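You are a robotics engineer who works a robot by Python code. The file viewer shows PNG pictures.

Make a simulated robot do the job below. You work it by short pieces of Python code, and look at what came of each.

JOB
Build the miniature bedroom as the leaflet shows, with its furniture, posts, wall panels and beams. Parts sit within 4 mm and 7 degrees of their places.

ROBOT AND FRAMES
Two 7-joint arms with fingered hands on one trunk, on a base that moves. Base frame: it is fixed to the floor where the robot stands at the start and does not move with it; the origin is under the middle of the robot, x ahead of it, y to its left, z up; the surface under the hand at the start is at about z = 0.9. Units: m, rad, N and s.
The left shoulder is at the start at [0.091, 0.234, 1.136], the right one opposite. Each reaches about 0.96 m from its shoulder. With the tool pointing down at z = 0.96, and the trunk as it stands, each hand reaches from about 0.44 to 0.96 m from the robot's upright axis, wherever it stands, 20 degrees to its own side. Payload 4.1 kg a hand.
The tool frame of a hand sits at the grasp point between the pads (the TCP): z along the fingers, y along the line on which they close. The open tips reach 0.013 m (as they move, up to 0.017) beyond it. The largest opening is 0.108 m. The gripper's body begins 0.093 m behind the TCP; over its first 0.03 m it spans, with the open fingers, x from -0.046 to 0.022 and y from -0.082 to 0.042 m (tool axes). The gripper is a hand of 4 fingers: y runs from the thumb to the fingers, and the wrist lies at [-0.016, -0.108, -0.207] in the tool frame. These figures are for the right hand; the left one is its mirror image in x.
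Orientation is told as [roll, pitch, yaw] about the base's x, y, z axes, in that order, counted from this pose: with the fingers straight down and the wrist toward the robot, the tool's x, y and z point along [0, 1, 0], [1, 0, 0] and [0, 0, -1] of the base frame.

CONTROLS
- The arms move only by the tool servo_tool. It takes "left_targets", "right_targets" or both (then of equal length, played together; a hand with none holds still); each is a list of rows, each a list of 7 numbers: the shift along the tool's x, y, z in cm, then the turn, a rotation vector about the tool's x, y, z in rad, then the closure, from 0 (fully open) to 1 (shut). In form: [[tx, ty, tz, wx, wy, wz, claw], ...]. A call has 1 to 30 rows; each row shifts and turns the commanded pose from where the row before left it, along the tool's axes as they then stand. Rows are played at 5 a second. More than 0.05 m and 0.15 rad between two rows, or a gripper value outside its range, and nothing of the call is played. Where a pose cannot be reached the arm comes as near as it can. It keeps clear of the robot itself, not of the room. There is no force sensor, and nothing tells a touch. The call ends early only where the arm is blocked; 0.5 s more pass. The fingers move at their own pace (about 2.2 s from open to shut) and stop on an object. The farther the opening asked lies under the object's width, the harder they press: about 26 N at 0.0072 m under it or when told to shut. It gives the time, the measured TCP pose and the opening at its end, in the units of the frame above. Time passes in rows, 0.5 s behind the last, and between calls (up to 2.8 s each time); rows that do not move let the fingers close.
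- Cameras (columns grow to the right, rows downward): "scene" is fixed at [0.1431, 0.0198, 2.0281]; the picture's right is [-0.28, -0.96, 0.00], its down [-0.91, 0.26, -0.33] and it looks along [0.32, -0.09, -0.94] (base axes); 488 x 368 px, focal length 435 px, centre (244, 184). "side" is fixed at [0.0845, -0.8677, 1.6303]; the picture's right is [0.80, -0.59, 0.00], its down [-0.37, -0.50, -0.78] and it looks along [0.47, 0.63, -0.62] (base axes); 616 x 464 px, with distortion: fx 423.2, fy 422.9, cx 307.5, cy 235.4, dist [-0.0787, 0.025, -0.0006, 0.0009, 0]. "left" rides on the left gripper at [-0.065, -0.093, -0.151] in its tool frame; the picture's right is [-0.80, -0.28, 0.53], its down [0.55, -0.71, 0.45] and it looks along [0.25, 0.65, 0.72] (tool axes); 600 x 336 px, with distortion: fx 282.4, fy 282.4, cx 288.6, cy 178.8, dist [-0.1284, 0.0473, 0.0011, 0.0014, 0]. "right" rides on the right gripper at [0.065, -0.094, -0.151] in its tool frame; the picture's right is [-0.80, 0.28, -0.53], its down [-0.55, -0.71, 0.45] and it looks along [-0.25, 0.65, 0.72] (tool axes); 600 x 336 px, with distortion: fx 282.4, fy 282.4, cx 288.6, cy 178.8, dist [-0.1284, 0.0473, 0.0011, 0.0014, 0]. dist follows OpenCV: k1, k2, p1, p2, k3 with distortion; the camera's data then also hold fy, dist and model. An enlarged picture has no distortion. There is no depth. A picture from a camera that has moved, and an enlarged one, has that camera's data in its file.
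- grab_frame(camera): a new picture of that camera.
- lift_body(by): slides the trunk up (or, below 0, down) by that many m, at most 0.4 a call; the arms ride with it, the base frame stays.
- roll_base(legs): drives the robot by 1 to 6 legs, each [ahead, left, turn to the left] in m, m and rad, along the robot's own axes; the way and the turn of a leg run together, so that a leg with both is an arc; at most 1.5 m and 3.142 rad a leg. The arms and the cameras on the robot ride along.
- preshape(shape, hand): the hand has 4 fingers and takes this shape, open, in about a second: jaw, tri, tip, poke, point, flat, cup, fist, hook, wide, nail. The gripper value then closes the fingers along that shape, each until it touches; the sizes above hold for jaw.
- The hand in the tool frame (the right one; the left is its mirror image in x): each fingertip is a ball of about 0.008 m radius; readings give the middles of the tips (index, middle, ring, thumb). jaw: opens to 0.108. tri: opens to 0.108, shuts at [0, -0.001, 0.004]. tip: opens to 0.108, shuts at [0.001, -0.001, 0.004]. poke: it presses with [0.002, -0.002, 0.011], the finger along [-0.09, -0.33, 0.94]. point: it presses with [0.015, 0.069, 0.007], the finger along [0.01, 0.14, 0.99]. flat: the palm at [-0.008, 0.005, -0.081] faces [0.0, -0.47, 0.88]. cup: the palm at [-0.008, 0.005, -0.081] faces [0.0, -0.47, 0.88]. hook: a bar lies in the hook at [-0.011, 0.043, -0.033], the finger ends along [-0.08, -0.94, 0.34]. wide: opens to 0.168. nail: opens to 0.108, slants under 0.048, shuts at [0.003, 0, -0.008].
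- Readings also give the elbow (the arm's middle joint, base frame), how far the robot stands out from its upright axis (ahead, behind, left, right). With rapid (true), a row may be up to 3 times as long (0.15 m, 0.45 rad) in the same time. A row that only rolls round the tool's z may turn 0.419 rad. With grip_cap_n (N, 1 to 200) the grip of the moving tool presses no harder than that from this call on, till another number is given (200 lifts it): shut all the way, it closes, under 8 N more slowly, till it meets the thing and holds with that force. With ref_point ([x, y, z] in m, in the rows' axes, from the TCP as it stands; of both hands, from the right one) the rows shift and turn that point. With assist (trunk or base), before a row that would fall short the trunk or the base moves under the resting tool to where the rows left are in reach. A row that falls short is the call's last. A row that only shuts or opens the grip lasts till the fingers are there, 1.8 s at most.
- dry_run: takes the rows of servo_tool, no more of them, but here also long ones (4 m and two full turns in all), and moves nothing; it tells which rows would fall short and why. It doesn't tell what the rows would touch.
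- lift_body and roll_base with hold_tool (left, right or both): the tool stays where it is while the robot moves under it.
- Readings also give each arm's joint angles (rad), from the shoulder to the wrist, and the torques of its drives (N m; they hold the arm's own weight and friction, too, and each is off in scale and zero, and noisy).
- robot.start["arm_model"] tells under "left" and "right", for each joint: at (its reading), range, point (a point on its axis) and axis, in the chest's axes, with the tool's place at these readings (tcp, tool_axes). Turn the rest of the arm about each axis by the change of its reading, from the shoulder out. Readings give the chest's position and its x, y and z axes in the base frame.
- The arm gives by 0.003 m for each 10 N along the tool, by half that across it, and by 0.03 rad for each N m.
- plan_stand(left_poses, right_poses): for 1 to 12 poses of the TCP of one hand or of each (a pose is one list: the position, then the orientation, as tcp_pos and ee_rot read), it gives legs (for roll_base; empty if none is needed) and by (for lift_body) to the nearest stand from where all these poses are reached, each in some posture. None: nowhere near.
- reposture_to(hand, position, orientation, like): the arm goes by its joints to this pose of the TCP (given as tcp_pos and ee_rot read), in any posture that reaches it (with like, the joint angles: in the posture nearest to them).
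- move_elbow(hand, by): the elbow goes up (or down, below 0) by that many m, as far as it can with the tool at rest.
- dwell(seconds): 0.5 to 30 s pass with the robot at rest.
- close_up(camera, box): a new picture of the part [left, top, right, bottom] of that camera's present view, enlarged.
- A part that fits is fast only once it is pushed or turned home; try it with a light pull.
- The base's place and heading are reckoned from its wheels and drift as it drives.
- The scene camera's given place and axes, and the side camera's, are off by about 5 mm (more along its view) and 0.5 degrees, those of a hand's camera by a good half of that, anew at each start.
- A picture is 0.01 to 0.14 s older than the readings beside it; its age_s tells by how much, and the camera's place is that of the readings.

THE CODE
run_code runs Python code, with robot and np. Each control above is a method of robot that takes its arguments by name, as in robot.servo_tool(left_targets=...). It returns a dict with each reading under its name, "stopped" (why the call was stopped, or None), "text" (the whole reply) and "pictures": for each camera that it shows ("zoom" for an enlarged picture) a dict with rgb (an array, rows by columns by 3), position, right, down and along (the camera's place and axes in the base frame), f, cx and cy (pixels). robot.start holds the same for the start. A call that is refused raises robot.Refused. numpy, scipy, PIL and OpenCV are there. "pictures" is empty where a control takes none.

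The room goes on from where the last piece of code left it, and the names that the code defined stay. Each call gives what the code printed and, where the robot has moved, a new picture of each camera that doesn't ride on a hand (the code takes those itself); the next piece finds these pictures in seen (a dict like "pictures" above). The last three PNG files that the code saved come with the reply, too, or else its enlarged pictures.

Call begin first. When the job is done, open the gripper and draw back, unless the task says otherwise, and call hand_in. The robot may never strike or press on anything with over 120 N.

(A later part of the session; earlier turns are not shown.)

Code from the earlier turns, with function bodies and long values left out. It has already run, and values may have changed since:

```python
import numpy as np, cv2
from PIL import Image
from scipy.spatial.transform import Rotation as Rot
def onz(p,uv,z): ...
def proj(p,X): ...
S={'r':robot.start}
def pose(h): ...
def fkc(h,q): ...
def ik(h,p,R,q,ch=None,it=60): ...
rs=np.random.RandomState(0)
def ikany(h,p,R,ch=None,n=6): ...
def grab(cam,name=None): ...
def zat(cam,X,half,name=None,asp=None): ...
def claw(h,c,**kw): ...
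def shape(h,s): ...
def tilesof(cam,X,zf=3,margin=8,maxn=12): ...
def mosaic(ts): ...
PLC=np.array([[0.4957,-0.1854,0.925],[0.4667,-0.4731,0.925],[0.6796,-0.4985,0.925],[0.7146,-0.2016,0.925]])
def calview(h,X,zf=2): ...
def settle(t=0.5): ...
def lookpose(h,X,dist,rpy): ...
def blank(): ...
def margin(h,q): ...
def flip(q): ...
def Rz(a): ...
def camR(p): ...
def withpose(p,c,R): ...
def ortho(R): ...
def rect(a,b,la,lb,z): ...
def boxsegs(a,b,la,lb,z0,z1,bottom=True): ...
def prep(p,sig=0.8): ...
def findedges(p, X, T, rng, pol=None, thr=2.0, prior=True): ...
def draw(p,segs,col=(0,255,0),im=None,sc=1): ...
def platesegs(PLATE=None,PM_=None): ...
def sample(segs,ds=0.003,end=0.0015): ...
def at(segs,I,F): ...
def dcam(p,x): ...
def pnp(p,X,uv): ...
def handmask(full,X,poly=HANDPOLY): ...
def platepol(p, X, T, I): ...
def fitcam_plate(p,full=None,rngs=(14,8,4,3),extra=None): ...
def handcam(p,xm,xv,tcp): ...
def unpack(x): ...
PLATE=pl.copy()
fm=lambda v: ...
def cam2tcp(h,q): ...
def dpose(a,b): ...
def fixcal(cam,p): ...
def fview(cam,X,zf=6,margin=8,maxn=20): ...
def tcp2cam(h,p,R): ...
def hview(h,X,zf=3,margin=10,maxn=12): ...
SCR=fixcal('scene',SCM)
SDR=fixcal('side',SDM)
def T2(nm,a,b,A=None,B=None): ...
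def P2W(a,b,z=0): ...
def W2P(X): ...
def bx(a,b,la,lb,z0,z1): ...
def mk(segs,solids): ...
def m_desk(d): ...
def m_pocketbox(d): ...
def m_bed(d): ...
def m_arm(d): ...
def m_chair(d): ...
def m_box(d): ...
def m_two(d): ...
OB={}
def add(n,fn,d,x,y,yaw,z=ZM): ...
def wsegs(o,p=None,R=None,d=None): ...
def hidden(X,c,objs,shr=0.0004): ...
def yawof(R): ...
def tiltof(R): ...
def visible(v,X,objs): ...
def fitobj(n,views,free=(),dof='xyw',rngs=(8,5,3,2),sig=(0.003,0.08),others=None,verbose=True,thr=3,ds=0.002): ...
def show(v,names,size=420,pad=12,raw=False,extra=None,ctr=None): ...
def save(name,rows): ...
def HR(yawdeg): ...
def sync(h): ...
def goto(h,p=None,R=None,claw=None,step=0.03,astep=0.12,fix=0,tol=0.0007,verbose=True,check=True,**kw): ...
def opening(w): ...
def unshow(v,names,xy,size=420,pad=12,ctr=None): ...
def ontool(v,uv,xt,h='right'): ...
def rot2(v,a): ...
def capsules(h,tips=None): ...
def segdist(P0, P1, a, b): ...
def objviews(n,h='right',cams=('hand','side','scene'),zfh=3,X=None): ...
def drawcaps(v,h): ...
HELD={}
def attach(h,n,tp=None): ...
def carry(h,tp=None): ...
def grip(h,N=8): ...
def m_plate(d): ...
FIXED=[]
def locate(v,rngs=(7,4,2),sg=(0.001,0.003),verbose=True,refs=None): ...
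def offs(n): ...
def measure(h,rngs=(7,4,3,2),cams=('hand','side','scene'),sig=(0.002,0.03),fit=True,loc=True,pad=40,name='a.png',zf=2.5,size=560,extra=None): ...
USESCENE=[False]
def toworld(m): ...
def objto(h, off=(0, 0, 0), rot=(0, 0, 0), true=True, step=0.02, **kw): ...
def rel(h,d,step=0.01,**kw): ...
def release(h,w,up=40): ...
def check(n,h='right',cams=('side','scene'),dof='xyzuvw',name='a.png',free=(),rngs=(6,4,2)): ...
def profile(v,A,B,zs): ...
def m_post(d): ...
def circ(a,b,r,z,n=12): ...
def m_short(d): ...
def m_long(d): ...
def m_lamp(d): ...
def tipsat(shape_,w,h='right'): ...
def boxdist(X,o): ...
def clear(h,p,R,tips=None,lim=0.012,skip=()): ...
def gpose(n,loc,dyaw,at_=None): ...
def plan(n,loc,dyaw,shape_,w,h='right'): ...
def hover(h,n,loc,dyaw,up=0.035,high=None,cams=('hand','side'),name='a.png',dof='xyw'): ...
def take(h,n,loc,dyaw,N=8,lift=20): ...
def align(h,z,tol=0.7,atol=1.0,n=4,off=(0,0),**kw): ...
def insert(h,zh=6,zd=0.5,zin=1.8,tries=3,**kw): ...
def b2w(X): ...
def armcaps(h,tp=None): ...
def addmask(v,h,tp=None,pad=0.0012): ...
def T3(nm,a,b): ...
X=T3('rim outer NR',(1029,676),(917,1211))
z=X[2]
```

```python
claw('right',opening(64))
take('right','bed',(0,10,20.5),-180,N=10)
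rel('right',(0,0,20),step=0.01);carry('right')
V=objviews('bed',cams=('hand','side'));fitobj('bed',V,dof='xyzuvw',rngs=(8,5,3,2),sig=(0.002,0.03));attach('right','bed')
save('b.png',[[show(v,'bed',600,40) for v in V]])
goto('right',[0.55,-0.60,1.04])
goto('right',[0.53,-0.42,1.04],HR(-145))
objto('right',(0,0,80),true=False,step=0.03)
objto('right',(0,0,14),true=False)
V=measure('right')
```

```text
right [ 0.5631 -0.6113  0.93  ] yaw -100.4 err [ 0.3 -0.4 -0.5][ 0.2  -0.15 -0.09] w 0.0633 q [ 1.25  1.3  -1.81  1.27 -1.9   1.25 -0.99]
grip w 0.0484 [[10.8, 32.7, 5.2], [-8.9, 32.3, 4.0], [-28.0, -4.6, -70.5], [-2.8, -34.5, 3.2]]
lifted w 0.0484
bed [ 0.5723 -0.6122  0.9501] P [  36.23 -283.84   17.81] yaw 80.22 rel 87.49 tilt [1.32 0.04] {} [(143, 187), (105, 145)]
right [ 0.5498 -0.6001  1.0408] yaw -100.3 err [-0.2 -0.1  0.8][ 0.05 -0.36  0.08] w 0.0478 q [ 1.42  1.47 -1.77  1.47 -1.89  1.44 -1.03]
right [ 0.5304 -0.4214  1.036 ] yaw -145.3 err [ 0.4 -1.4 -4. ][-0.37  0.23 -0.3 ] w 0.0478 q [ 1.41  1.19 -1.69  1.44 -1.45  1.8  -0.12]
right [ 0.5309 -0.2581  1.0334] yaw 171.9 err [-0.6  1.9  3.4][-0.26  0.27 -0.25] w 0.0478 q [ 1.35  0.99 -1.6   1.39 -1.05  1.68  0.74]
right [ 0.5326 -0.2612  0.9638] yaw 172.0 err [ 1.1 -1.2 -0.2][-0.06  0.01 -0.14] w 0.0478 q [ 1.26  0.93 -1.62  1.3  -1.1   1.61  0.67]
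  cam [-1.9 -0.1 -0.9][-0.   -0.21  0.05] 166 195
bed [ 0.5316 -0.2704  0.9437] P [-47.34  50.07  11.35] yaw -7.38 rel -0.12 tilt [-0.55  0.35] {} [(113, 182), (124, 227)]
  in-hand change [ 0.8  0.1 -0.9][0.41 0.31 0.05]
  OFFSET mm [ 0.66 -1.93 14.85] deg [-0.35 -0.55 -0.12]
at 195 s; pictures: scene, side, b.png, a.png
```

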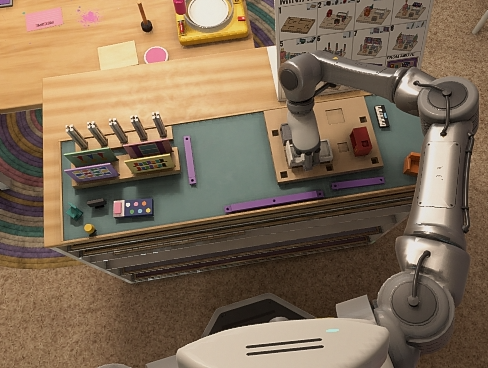

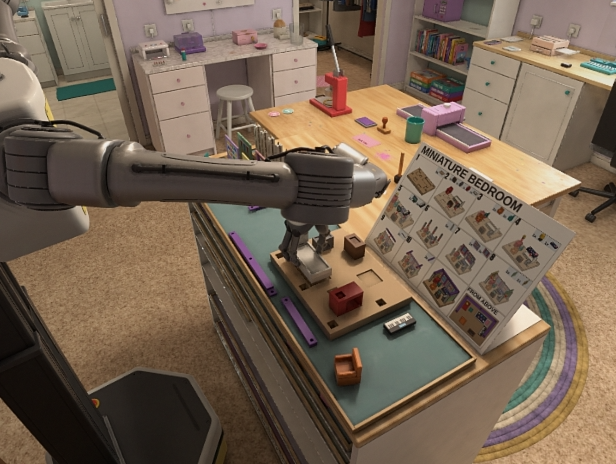

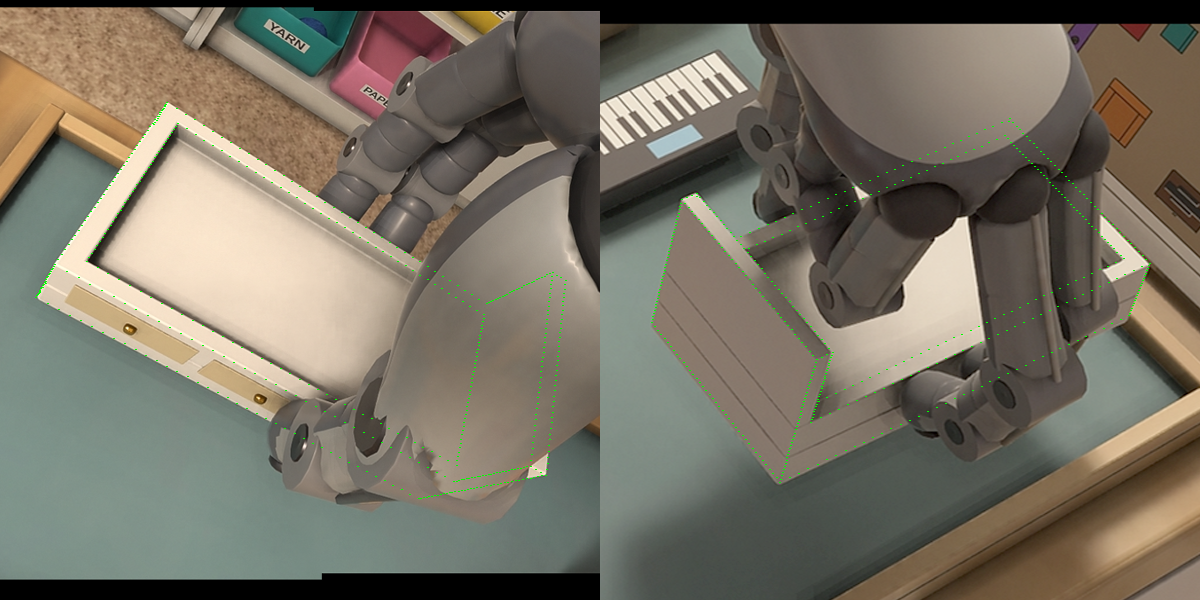

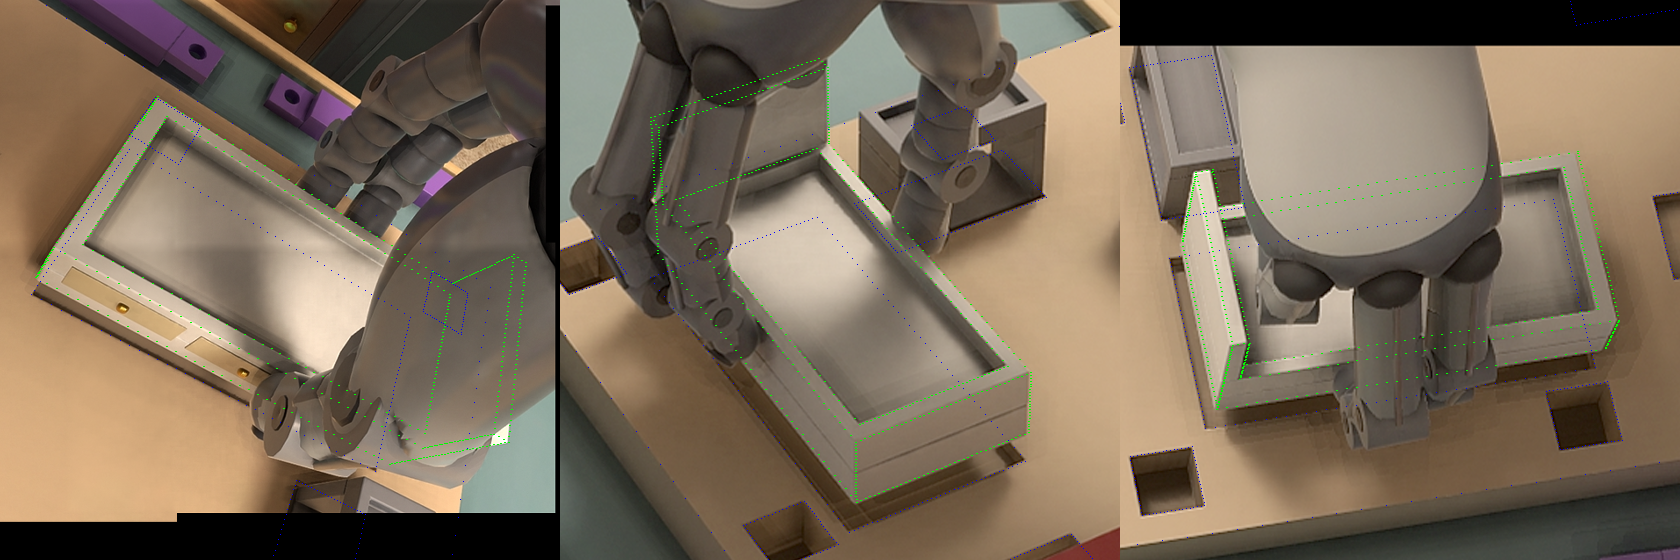

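```python
USESCENE[0]=True
insert('right',atol=0.6)
```

```text
cam [-1.3 -0.  -0.1][-0.07 -0.22  0.14] 134 197
bed [ 0.5319 -0.2679  0.9334] P [-47.4   52.65   1.13] yaw -7.41 rel -0.14 tilt [ 0.09 -0.07] {} [(113, 187), (174, 243), (241, 266)]
  in-hand change [-0.1  0.   0.1][-0.08  0.08  0.01]
  OFFSET mm [0.6  0.65 4.63] deg [ 0.07  0.1  -0.14]
  cam [-1.6  0.5 -1. ][-0.05 -0.32  0.08] 150 188
bed [ 0.5305 -0.2687  0.9294] P [-48.67  51.63  -2.93] yaw -7.17 rel 0.1 tilt [-0.17 -0.07] {} [(86, 158), (177, 185), (215, 220)]
  in-hand change [-0.1  0.   0.2][-0.1   0.01  0.1 ]
  OFFSET mm [-0.67 -0.37  0.57] deg [ 0.07 -0.17  0.1 ]
IN
at 197 s; pictures: scene, side, a.png
```

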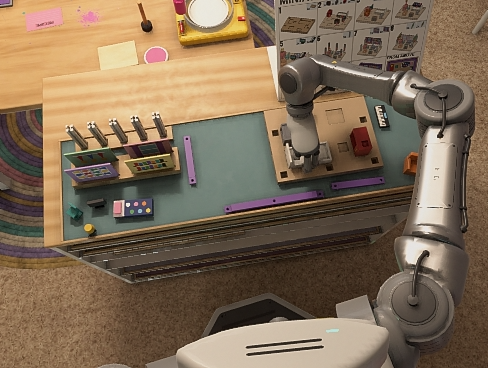

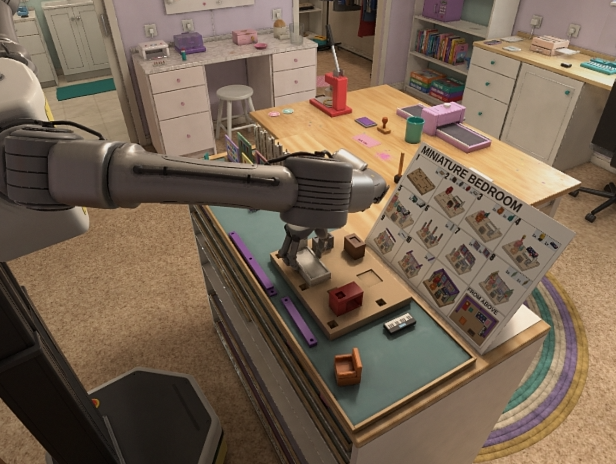

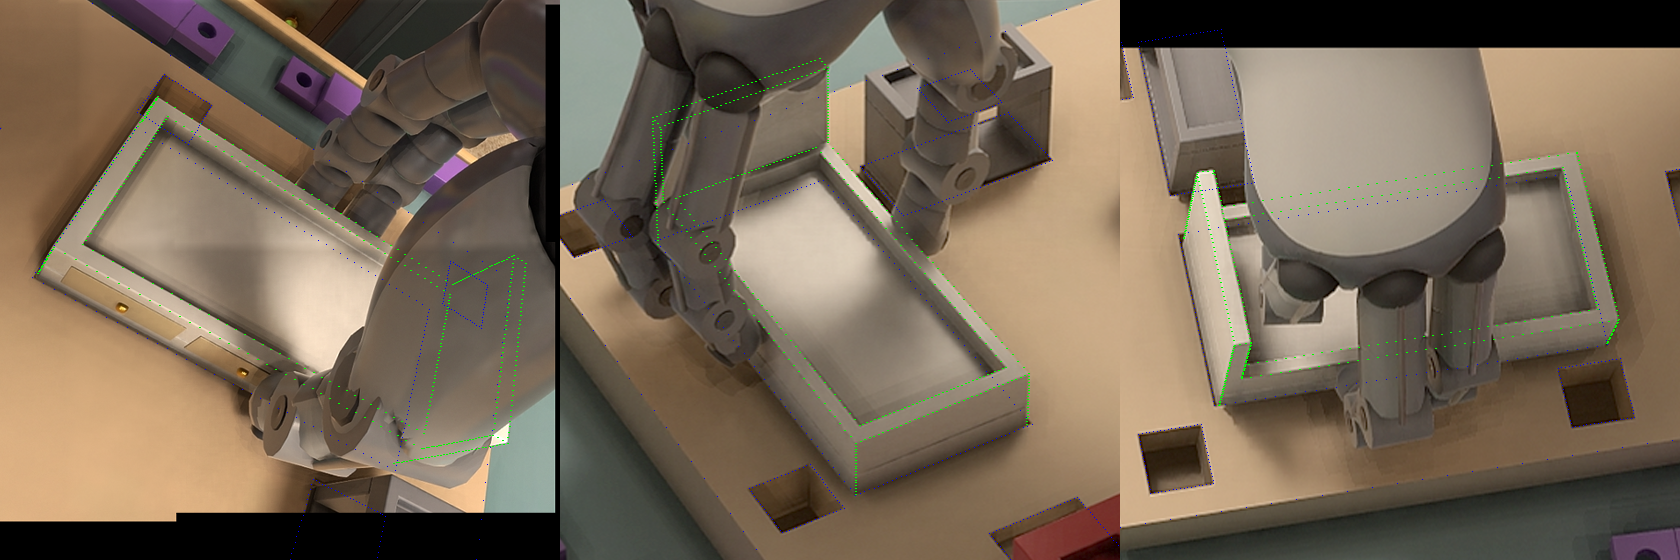

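```python
rel('right',(0,0,-1.0),step=0.001)
release('right',66,90)
plan('armchair',(-17.4,0,47),-180,'tri',24)
goto('right',[0.52,-0.42,1.06],HR(-110))
goto('right',[0.46,-0.53,1.05],HR(-29.5))
V=check('bed',name='b.png');FIXED.append('bed')
claw('right',opening(26))
V=hover('right','armchair',(-17.4,0,47),-180,up=0.03,cams=('hand','side','scene'))
```

```text
open 0.0665
pick  [ 0.4385 -0.5456  0.957 ] -29.5 {'armchair': (5.6, 't3')}
place [ 0.6062 -0.3808  0.9758] 172.7 {'desk': (10.9, 'i2')}
right [ 0.5209 -0.4199  1.0591] yaw -110.2 err [ 0.9  0.1 -0.9][ 0.06 -0.33 -0.18] w 0.0665 q [ 1.54  1.28 -1.78  1.74 -1.71  1.7  -0.48]
right [ 0.4592 -0.5315  1.049 ] yaw -29.5 err [-0.8 -1.5 -1. ][-0.04 -0.31 -0.01] w 0.0665 q [ 1.45  1.92 -1.86  2.06 -2.19  0.77 -1.82]
bed [ 0.5309 -0.2685  0.9284] P [-48.28  51.92  -3.93] yaw -7.13 rel 0.14 tilt [0.01 0.  ] {} [(0, 2), (329, 331)]
  OFFSET mm [-0.28 -0.08 -0.43] deg [-0.    0.01  0.14]
right [ 0.4376 -0.5463  0.9875] yaw -29.5 err [-0.9 -0.7  0.5][-0.2  -0.35  0.03] w 0.0249 q [ 1.32  1.86 -1.91  2.05 -2.43  0.68 -1.6 ]
armchair [ 0.4231 -0.5373  0.91  ] P [-121.24 -228.35  -22.31] yaw 150.41 rel 157.68 tilt [0. 0.] {} [(125, 204), (140, 208), (129, 152)]
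  moved [-0.3 -0.2  0. ]
at 213 s; pictures: scene, side, b.png, a.png
```

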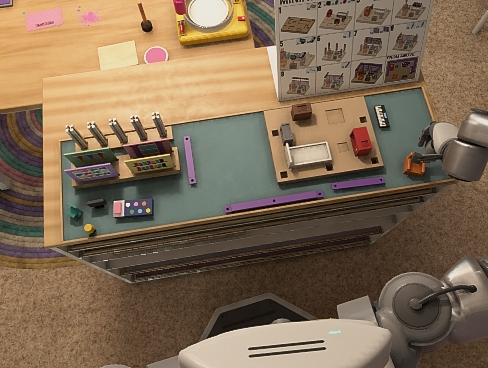

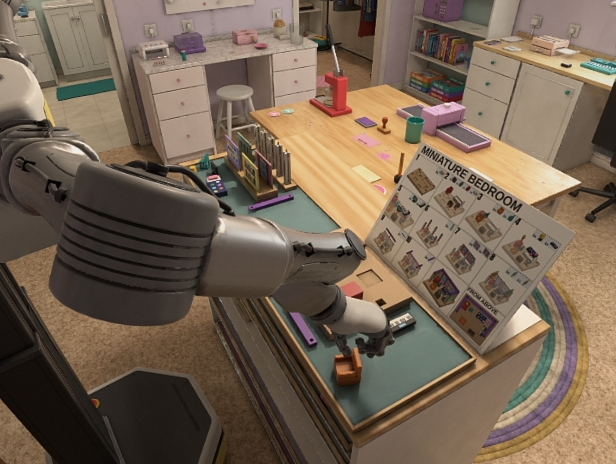

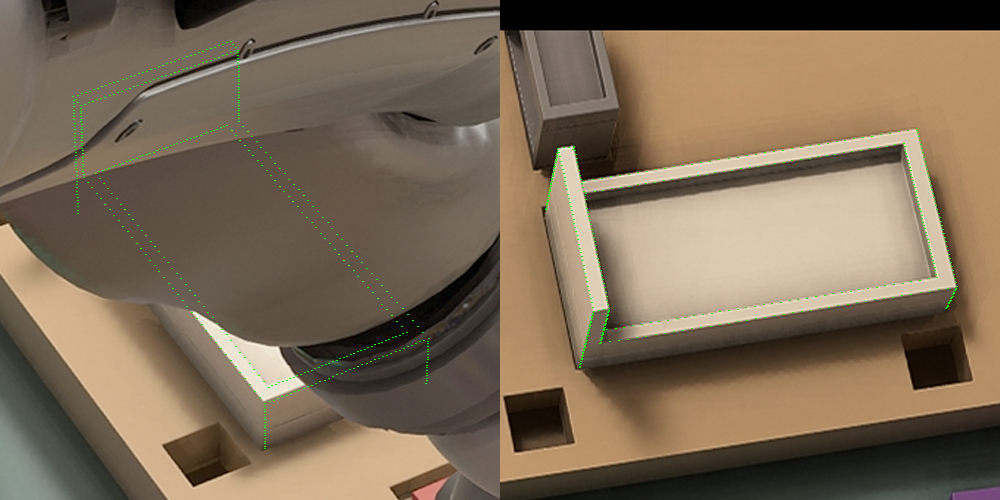

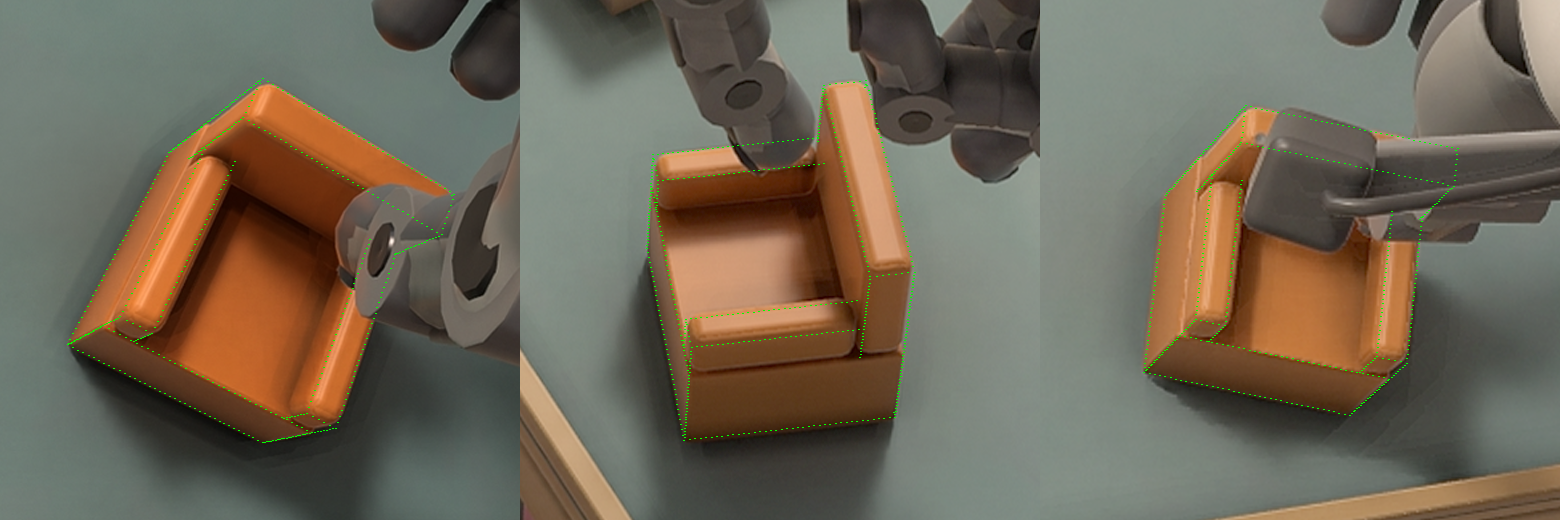

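```python
def m_arm2(d):
    la,lb,h,H,t,ha,ta,l2,b2=[d[k] for k in ('la','lb','h','H','t','ha','ta','l2','b2')]
    b=boxsegs(0,0,la,lb,0,h)
    back=boxsegs(-l2/2+t/2,0,t,b2,h,H,False);arms=[boxsegs(t/2,s*(b2/2-ta/2),l2-t,ta,h,ha,False)[[1,3]] for s in (1,-1)]
    return mk([b,back]+arms,[bx(0,0,la,lb,0,h),bx(-l2/2+t/2,0,t,b2,0,H)]+[bx(t/2,s*(b2/2-ta/2),l2-t,ta,0,ha) for s in (1,-1)])
o=OB['armchair'];o['fn']=m_arm2;o['d'].update(la=43.8,lb=45.8,h=22,l2=43,b2=44.5)
fitobj('armchair',V+[SCR,SDR],['h','H','t','ha','ta','l2','b2'],rngs=(4,3,2,2))
save('b.png',[[show(v,'armchair',400,12) for v in V+[SDR]]])
take('right','armchair',(-17.4,0,47),-180,N=10)
V=objviews('armchair');fitobj('armchair',V,dof='xyzuvw',rngs=(10,6,4,3,2),sig=(0.003,0.06));attach('right','armchair')
save('a.png',[[show(v,'armchair',520,40) for v in V]])
```

```text
armchair [ 0.423  -0.5376  0.91  ] P [-121.25 -228.63  -22.31] yaw 150.48 rel 157.75 tilt [0. 0.] {'h': np.float64(23.0), 'H': np.float64(51.5), 't': np.float64(8.6), 'ha': np.float64(33.9), 'ta': np.float64(6.4), 'l2': np.float64(43.1), 'b2': np.float64(44.1)} [(148, 233), (161, 236), (103, 149), (214, 253), (148, 265)]
right [ 0.4375 -0.5456  0.9572] yaw -29.5 err [-0.7  0.5  0.2][-0.04 -0.31  0.01] w 0.0249 q [ 1.36  1.79 -2.02  2.03 -2.54  0.66 -1.46]
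grip w 0.0055 [[8.9, 8.2, 5.1], [-9.8, 8.7, 3.8], [-27.0, -3.5, -71.0], [0.4, -14.4, 3.5]]
lifted w 0.0042
armchair [ 0.4242 -0.5399  0.9296] P [-119.75 -230.79   -2.73] yaw 148.86 rel 156.12 tilt [-1.56  2.88] {} [(40, 86), (87, 118), (11, 35)]
at 218 s; pictures: scene, side, b.png, a.png
```

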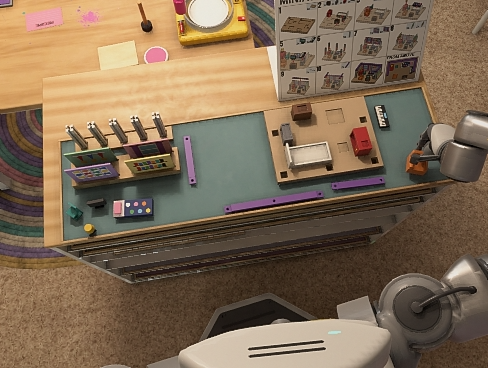

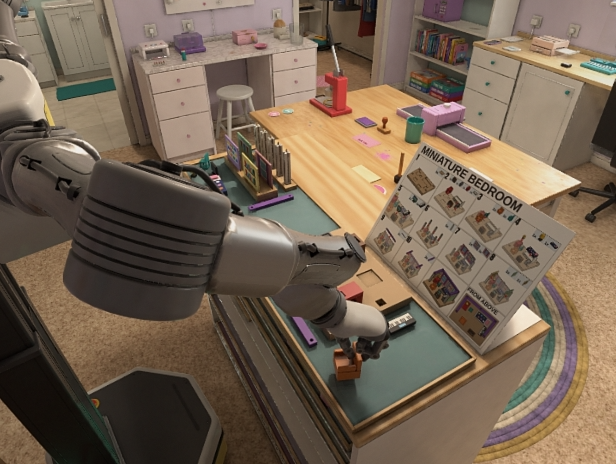

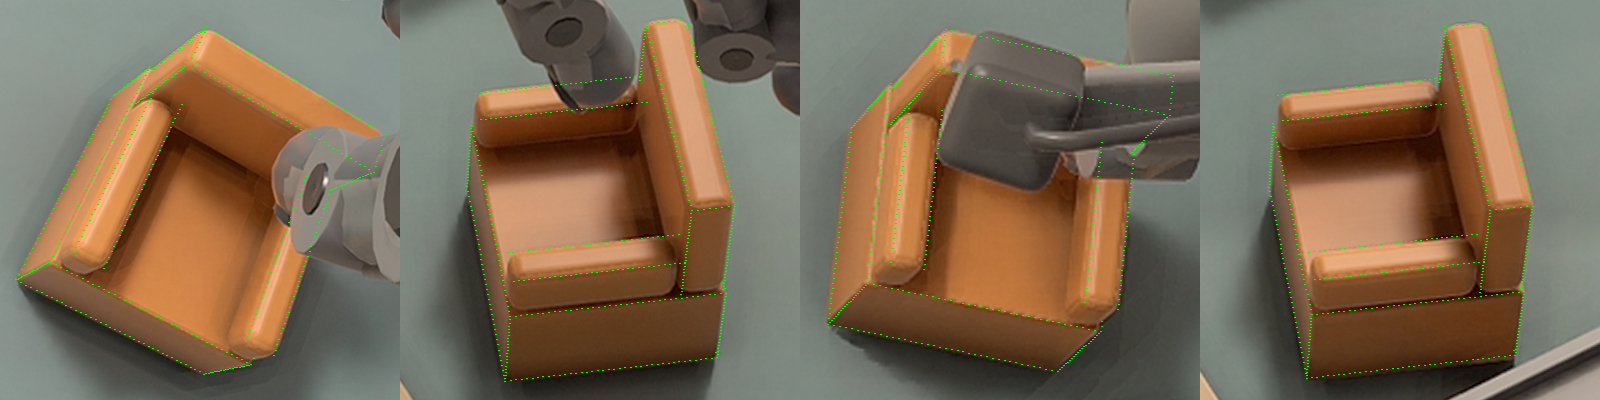

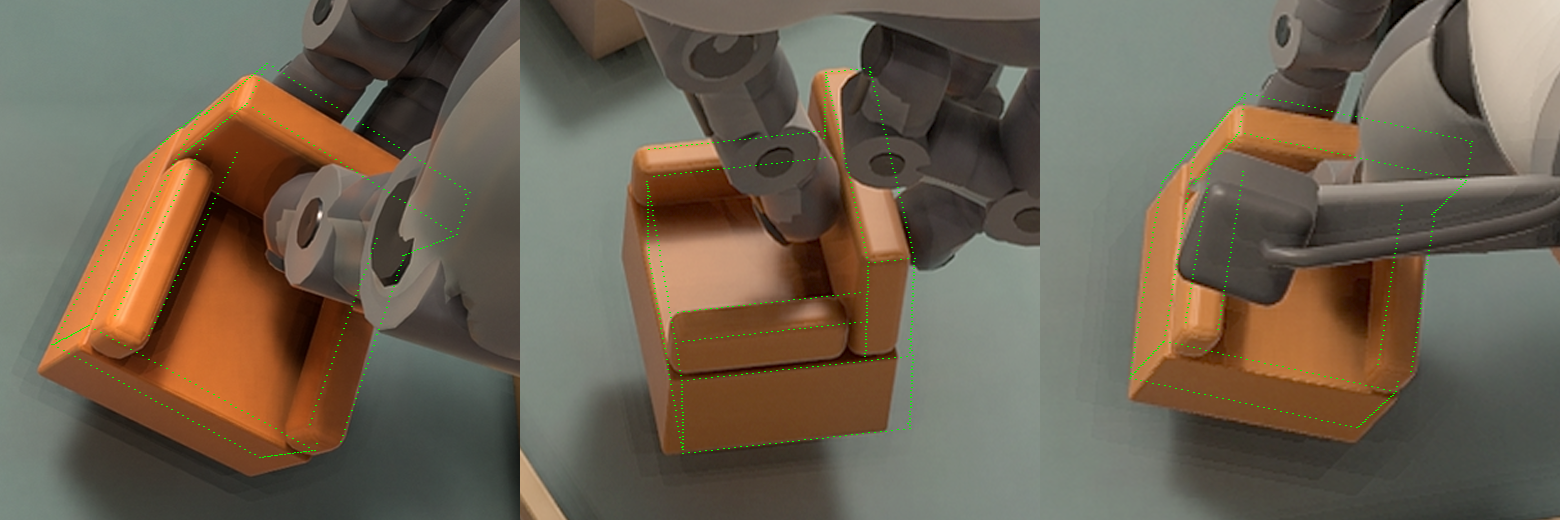

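```python
def coarse(n,views,st=(0.003,0.003,0.002),sr=(0.05,0.05,0.05),N=400,iters=5,others=None):
    o=OB[n];others=[OB[k] for k in OB if k!=n] if others is None else others
    sg=wsegs(o);I,F=sample(sg,0.003,0.001);X,T=at(sg,I,F);piv=X.mean(0);D=[]
    for v in views:
        ok=visible(v,X,others+[o])
        if ok.sum()<8: continue
        uv=proj(v,X[ok]);t=proj(v,X[ok]+T[ok]*1e-3)-uv;t/=np.linalg.norm(t,axis=1,keepdims=True)+1e-9
        D.append((v,ok,np.stack([-t[:,1],t[:,0]],1)))
    mu=np.zeros(6);s0=np.r_[st,sr];C=np.diag(s0**2+1e-14)
    for it in range(iters):
        blur=[3,2.2,1.6,1.2,1.0,1.0,1.0][it];c=rs.multivariate_normal(mu,C,N);c[0]=mu
        Rm=Rot.from_rotvec(c[:,3:]).as_matrix();sc_=-0.004*((c/(s0+1e-9))**2).sum(1)*40
        for v,ok,nn in D:
            key=('g',blur)
            if key not in v:
                b=cv2.GaussianBlur(prep(v),(0,0),blur);v[key]=(cv2.Sobel(b,cv2.CV_32F,1,0,ksize=1)*blur,cv2.Sobel(b,cv2.CV_32F,0,1,ksize=1)*blur)
            Y=np.einsum('kij,nj->kni',Rm,X[ok]-piv)+piv+c[:,None,:3];uv=proj(v,Y.reshape(-1,3)).reshape(N,-1,2).astype(np.float32)
            gx=cv2.remap(v[key][0],uv[...,0],uv[...,1],cv2.INTER_LINEAR);gy=cv2.remap(v[key][1],uv[...,0],uv[...,1],cv2.INTER_LINEAR)
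            gn=np.linalg.norm(gx*nn[None,:,:1]+gy*nn[None,:,1:],axis=2);gt=np.linalg.norm(gx*nn[None,:,1:]-gy*nn[None,:,:1],axis=2)
            g=np.maximum(gn-gt,0);sc_+=(g/(g+12)).sum(1)
        top=c[np.argsort(-sc_)[:N//16]];mu=top[:6].mean(0);C=(top-mu).T@(top-mu)/len(top)+np.diag((s0*0.07)**2+1e-14)
    mu=top[0];dR=Rot.from_rotvec(mu[3:]).as_matrix();o['p']=piv+dR@(o['p']-piv)+mu[:3];o['R']=dR@o['R']
    for v in views:
        for k in [k for k in v if isinstance(k,tuple)]: del v[k]
    print('  coarse',fm(mu))
def inhand(h,cams=('hand','side','scene'),name='a.png',pad=40):
    n=HELD[h][0];carry(h);V=objviews(n,h,cams);coarse(n,V);fitobj(n,V,dof='xyzuvw',rngs=(4,3,2),sig=(0.002,0.04));attach(h,n)
    print('  rel',HELD[h][1]*1000)
    if name: save(name,[[show(v,n,520,pad) for v in V]])
    return V
def take(h,n,loc,dyaw,N=8,lift=20):
    p,R=gpose(n,loc,dyaw);goto(h,p,R,step=0.01,fix=2);r=grip(h,N);attach(h,n)
    t=np.array(r[h+'_fingertips']);fy=t[:2,1].mean() if t[1,2]>-0.03 else t[0,1];mid=(fy+t[3,1])/2
    gl=pose(h)[1].T@(p-pose(h)[0]);nn,tt,RR=HELD[h];HELD[h]=(nn,tt+[0,mid-gl[1],0],RR)
    if lift: rel(h,(0,0,lift),step=0.007);carry(h);print('lifted w',S['r'][h+'_gripper_width'])
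nn,tt,RR=HELD['right'];HELD['right']=(nn,tt+[0,-0.003,0],RR)
V=inhand('right')
```

```text
coarse [ 0.6  0.8 -1.4][2.46 3.37 2.16]
armchair [ 0.4207 -0.5366  0.9287] P [-123.65 -227.95   -3.6 ] yaw 151.13 rel 158.39 tilt [1.95 0.65] {} [(143, 213), (136, 204), (69, 99)]
  rel [  0.057  -21.6714  48.6976]
at 218 s; pictures: a.png
```

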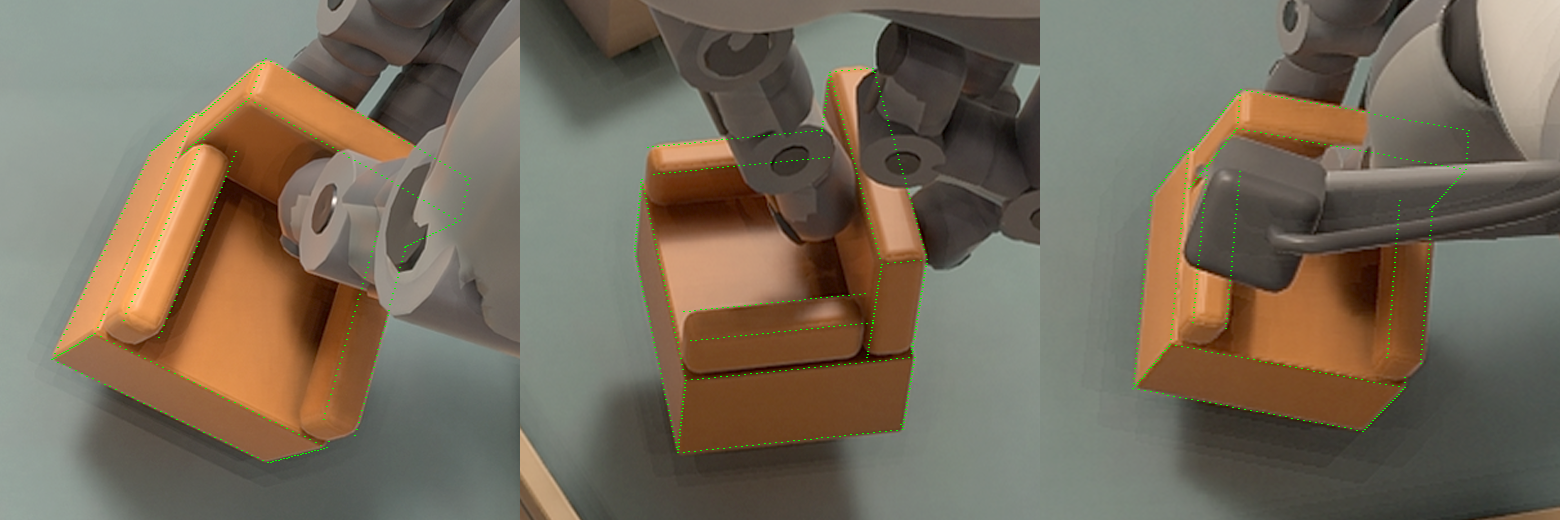

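```python
goto('right',[0.45,-0.545,1.07])
goto('right',[0.54,-0.44,1.07],HR(-110))
objto('right',(0,0,90),true=False,step=0.03)
objto('right',(0,0,14),true=False)
V=measure('right')
```

```text
right [ 0.4497 -0.5428  1.0698] yaw -29.5 err [-0.3  2.2 -0.2][-0.11 -0.2   0.01] w 0.0041 q [ 1.5   1.99 -1.87  2.06 -2.11  0.77 -1.94]
right [ 0.5402 -0.4408  1.0705] yaw -110.0 err [ 0.2 -0.8  0.5][-0.02 -0.23  0.05] w 0.0049 q [ 1.56  1.29 -1.79  1.66 -1.71  1.7  -0.57]
right [ 0.6039 -0.378   1.0689] yaw 172.1 err [0.2 1.1 0.8][ 0.03 -0.42  0.06] w 0.0057 q [ 1.45  0.99 -1.78  0.94 -1.    1.87  0.29]
right [ 0.6035 -0.379   0.992 ] yaw 172.2 err [-0.2  0.1 -0.1][ 0.15 -0.33  0.11] w 0.0058 q [ 1.34  0.91 -1.78  0.85 -1.02  1.79  0.24]
  cam [-1.6  0.9 -0.3][ 0.04 -0.09  0.02] 247 294
armchair [ 0.6252 -0.3834  0.9438] P [ 59.76 -50.11  11.53] yaw -6.53 rel 0.73 tilt [-2.72  0.14] {} [(128, 193), (117, 164), (47, 55)]
  in-hand change [-0.6 -1.  -1.7][ 2.45  0.13 -0.58]
  OFFSET mm [ 1.76 -0.11 15.03] deg [-0.16 -2.72  0.73]
at 228 s; pictures: scene, side, a.png
```

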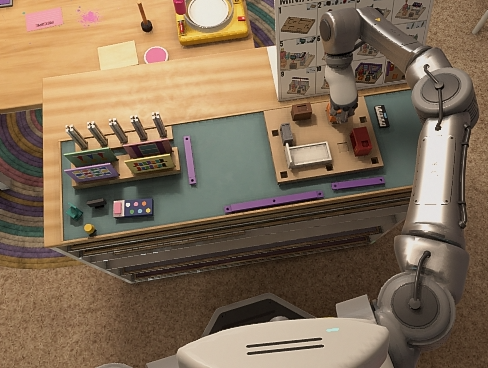

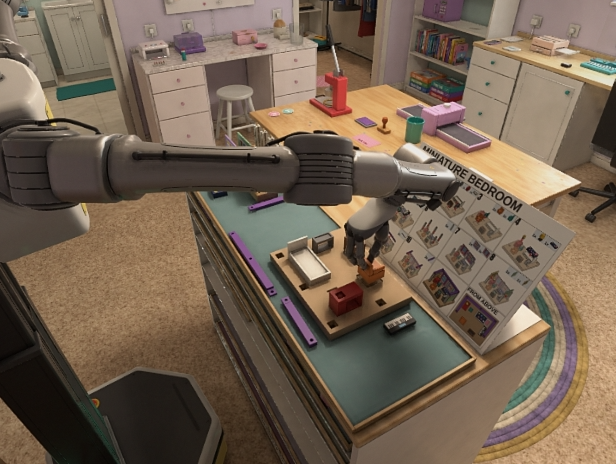

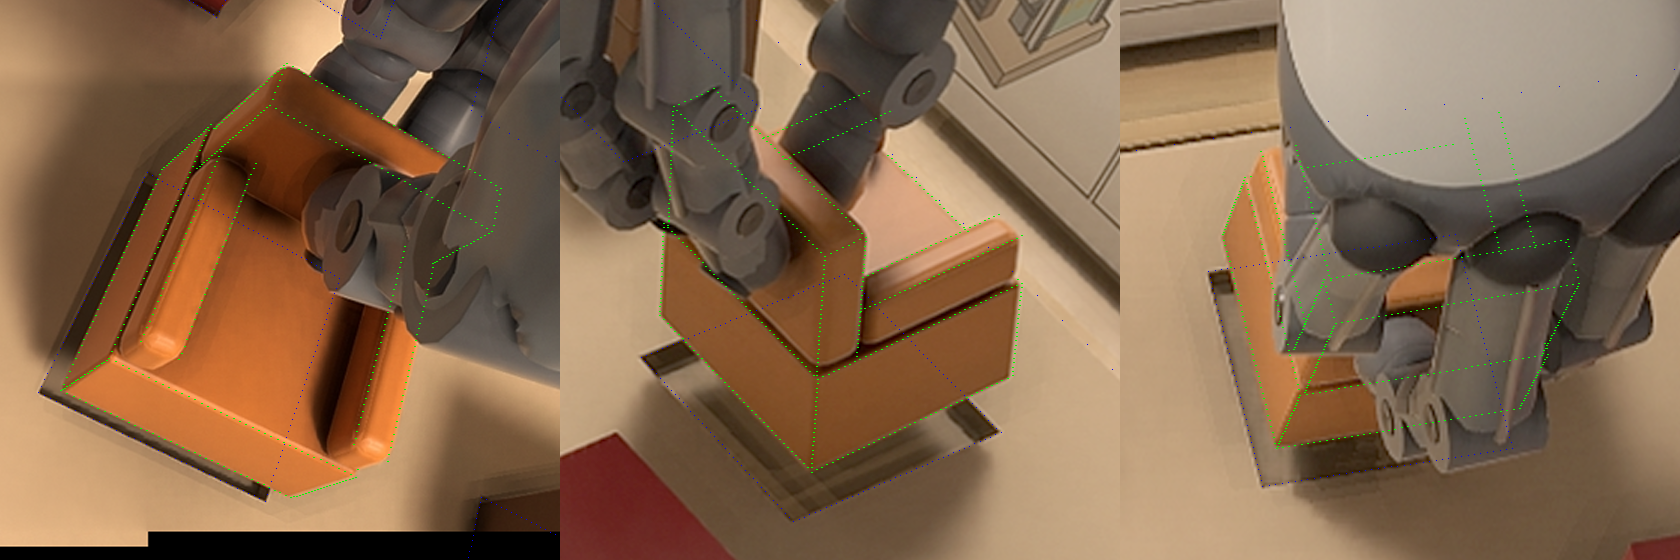

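```python
insert('right')
```

```text
cam [-2.3 -0.1 -0.8][-0.07 -0.07 -0.04] 233 275
armchair [ 0.6203 -0.3841  0.9339] P [ 55.06 -51.49   1.6 ] yaw -6.25 rel 1.02 tilt [2.29 1.33] {} [(134, 192), (117, 156), (61, 62)]
  in-hand change [0.8 1.8 1.1][-2.35  1.68 -1.22]
  OFFSET mm [-2.94 -1.49  5.1 ] deg [-1.31  2.3   1.04]
  cam [-1.2 -0.5 -0.1][-0.1  -0.05 -0.02] 247 287
armchair [ 0.6242 -0.3837  0.9352] P [ 58.81 -50.52   2.85] yaw -7.13 rel 0.14 tilt [-1.3  0.3] {} [(129, 198), (109, 148), (55, 63)]
  in-hand change [-0.  -1.  -0.6][ 1.23 -0.01  0.  ]
  OFFSET mm [ 0.81 -0.52  6.35] deg [-0.3  -1.3   0.13]
  cam [-1.4  1.6 -0.9][-0.08 -0.1  -0.06] 244 287
armchair [ 0.6229 -0.383   0.9351] P [ 57.45 -50.     2.79] yaw -6.94 rel 0.33 tilt [0.66 0.02] {} [(136, 194), (114, 146), (56, 68)]
  in-hand change [0.2 0.3 0.1][-0.52  0.02 -0.18]
  OFFSET mm [-0.55  0.    6.29] deg [-0.02  0.66  0.33]
  cam [-2.  -0.3 -0.5][-0.15 -0.14  0.07] 228 268
armchair [ 0.623  -0.3824  0.9292] P [ 57.53 -49.44  -3.12] yaw -8.1 rel -0.84 tilt [ 1.74 -1.56] {} [(97, 145), (86, 117), (20, 31)]
  in-hand change [-1.   1.2 -0. ][-1.57 -1.72  0.6 ]
  OFFSET mm [-0.47  0.56  0.38] deg [ 1.55  1.75 -0.86]
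IN
at 232 s; pictures: scene, side, a.png
```

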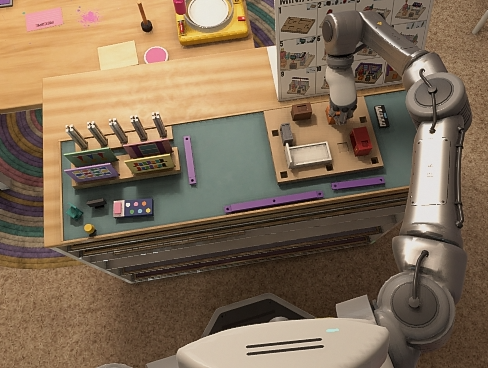

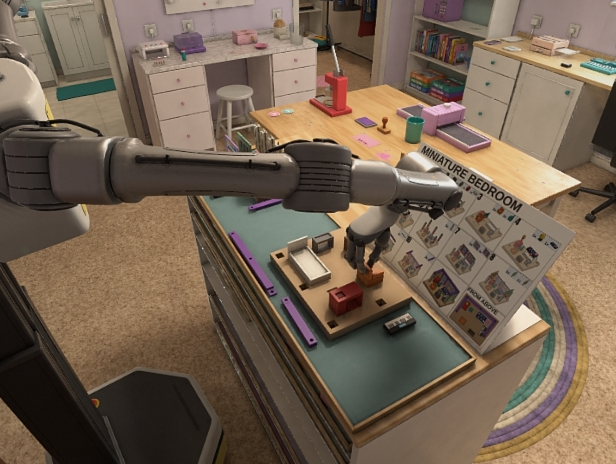

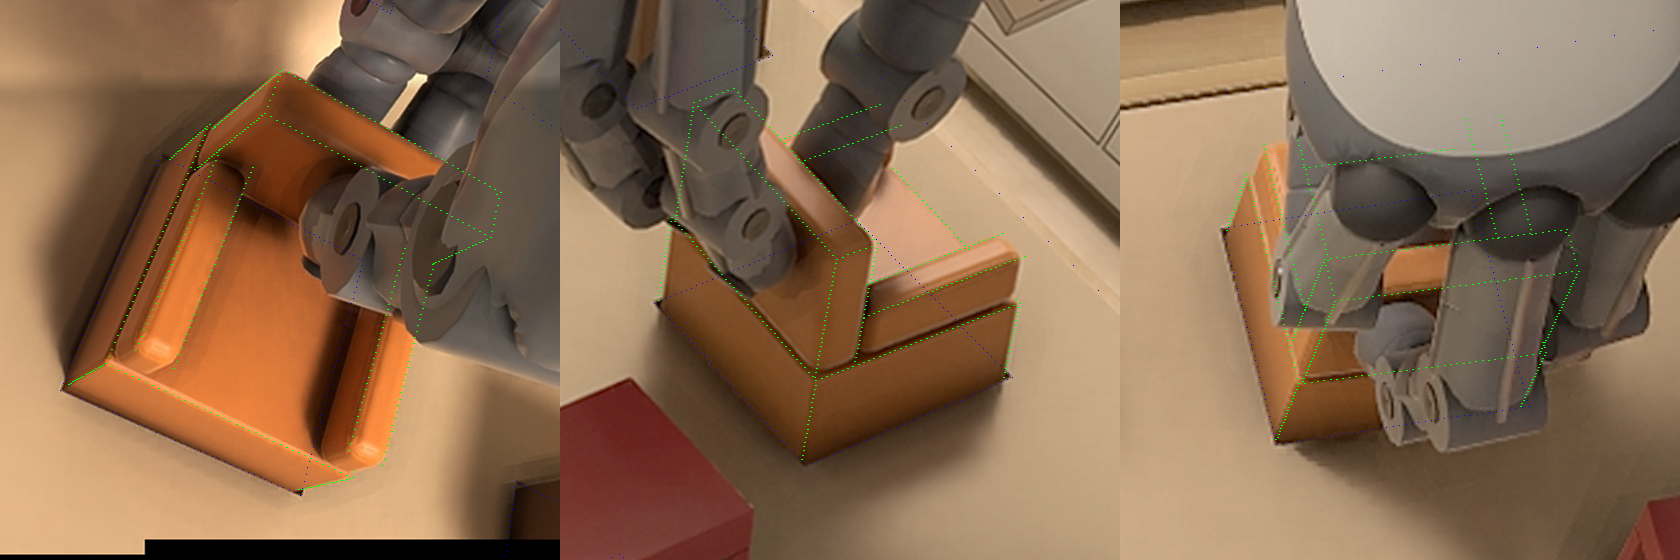

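```python
release('right',26,80)
goto('right',[0.55,-0.3,1.08],HR(-110))
goto('right',[0.52,-0.05,1.10],HR(-40))
V=check('armchair');FIXED.append('armchair')
for n in ('bed','stand','dresser','desk'): check(n,name=None)
o=OB['plate'];W_=fview('side',PLC,5);fitobj('plate',[addmask(W_,'right')],rngs=(4,2),ds=0.004);o['p']=PLATE[:3].copy();o['R']=Rz(PLATE[3])
Image.fromarray(W_['rgb']).save('b.png')
```

```text
open 0.0263
right [ 0.5517 -0.3007  1.0792] yaw -110.0 err [ 1.7 -0.7 -0.8][ 0.05 -0.2  -0.01] w 0.0263 q [ 1.66  1.01 -1.81  1.65 -1.54  1.76 -0.32]
right [ 0.5198 -0.0493  1.1022] yaw -39.8 err [-0.2  0.7  2.2][-0.03 -0.57  0.18] w 0.0263 q [ 1.83  0.61 -1.69  1.93 -1.84  1.61 -0.76]
armchair [ 0.6233 -0.3826  0.9285] P [ 57.84 -49.57  -3.82] yaw -7.42 rel -0.16 tilt [ 0.98 -0.59] {} [(148, 207), (12, 14)]
  OFFSET mm [-0.16  0.43 -0.32] deg [ 0.59  0.98 -0.16]
bed [ 0.5306 -0.2683  0.9292] P [-48.57  52.09  -3.14] yaw -7.11 rel 0.16 tilt [ 0.02 -0.06] {} [(311, 339), (330, 332)]
  OFFSET mm [-0.57  0.09  0.36] deg [0.06 0.02 0.16]
stand [ 0.6027 -0.2306  0.9291] P [18.17 98.63 -3.25] yaw -7.07 rel 0.2 tilt [0.12 0.13] {} [(148, 153), (44, 57)]
  OFFSET mm [0.17 0.63 0.25] deg [-0.13  0.12  0.2 ]
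dresser [ 0.6553 -0.2905  0.9281] P [77.91 45.77 -4.18] yaw -7.51 rel -0.24 tilt [0.16 0.23] {} [(150, 159), (0, 0)]
  OFFSET mm [-0.09  0.77 -0.68] deg [-0.23  0.16 -0.24]
desk [ 0.5239 -0.4124  0.9271] P [-37.03 -91.76  -5.2 ] yaw -6.55 rel 0.72 tilt [-0.09 -0.05] {} [(177, 189), (0, 0)]
  OFFSET mm [ 0.97  2.24 -1.7 ] deg [ 0.05 -0.09  0.72]
plate [ 0.5721 -0.3256  0.9323] P [-0.2   0.43  0.  ] yaw -7.26 rel 0.01 tilt [0. 0.] {} [(297, 312)]
at 242 s; pictures: scene, side, a.png, b.png
```

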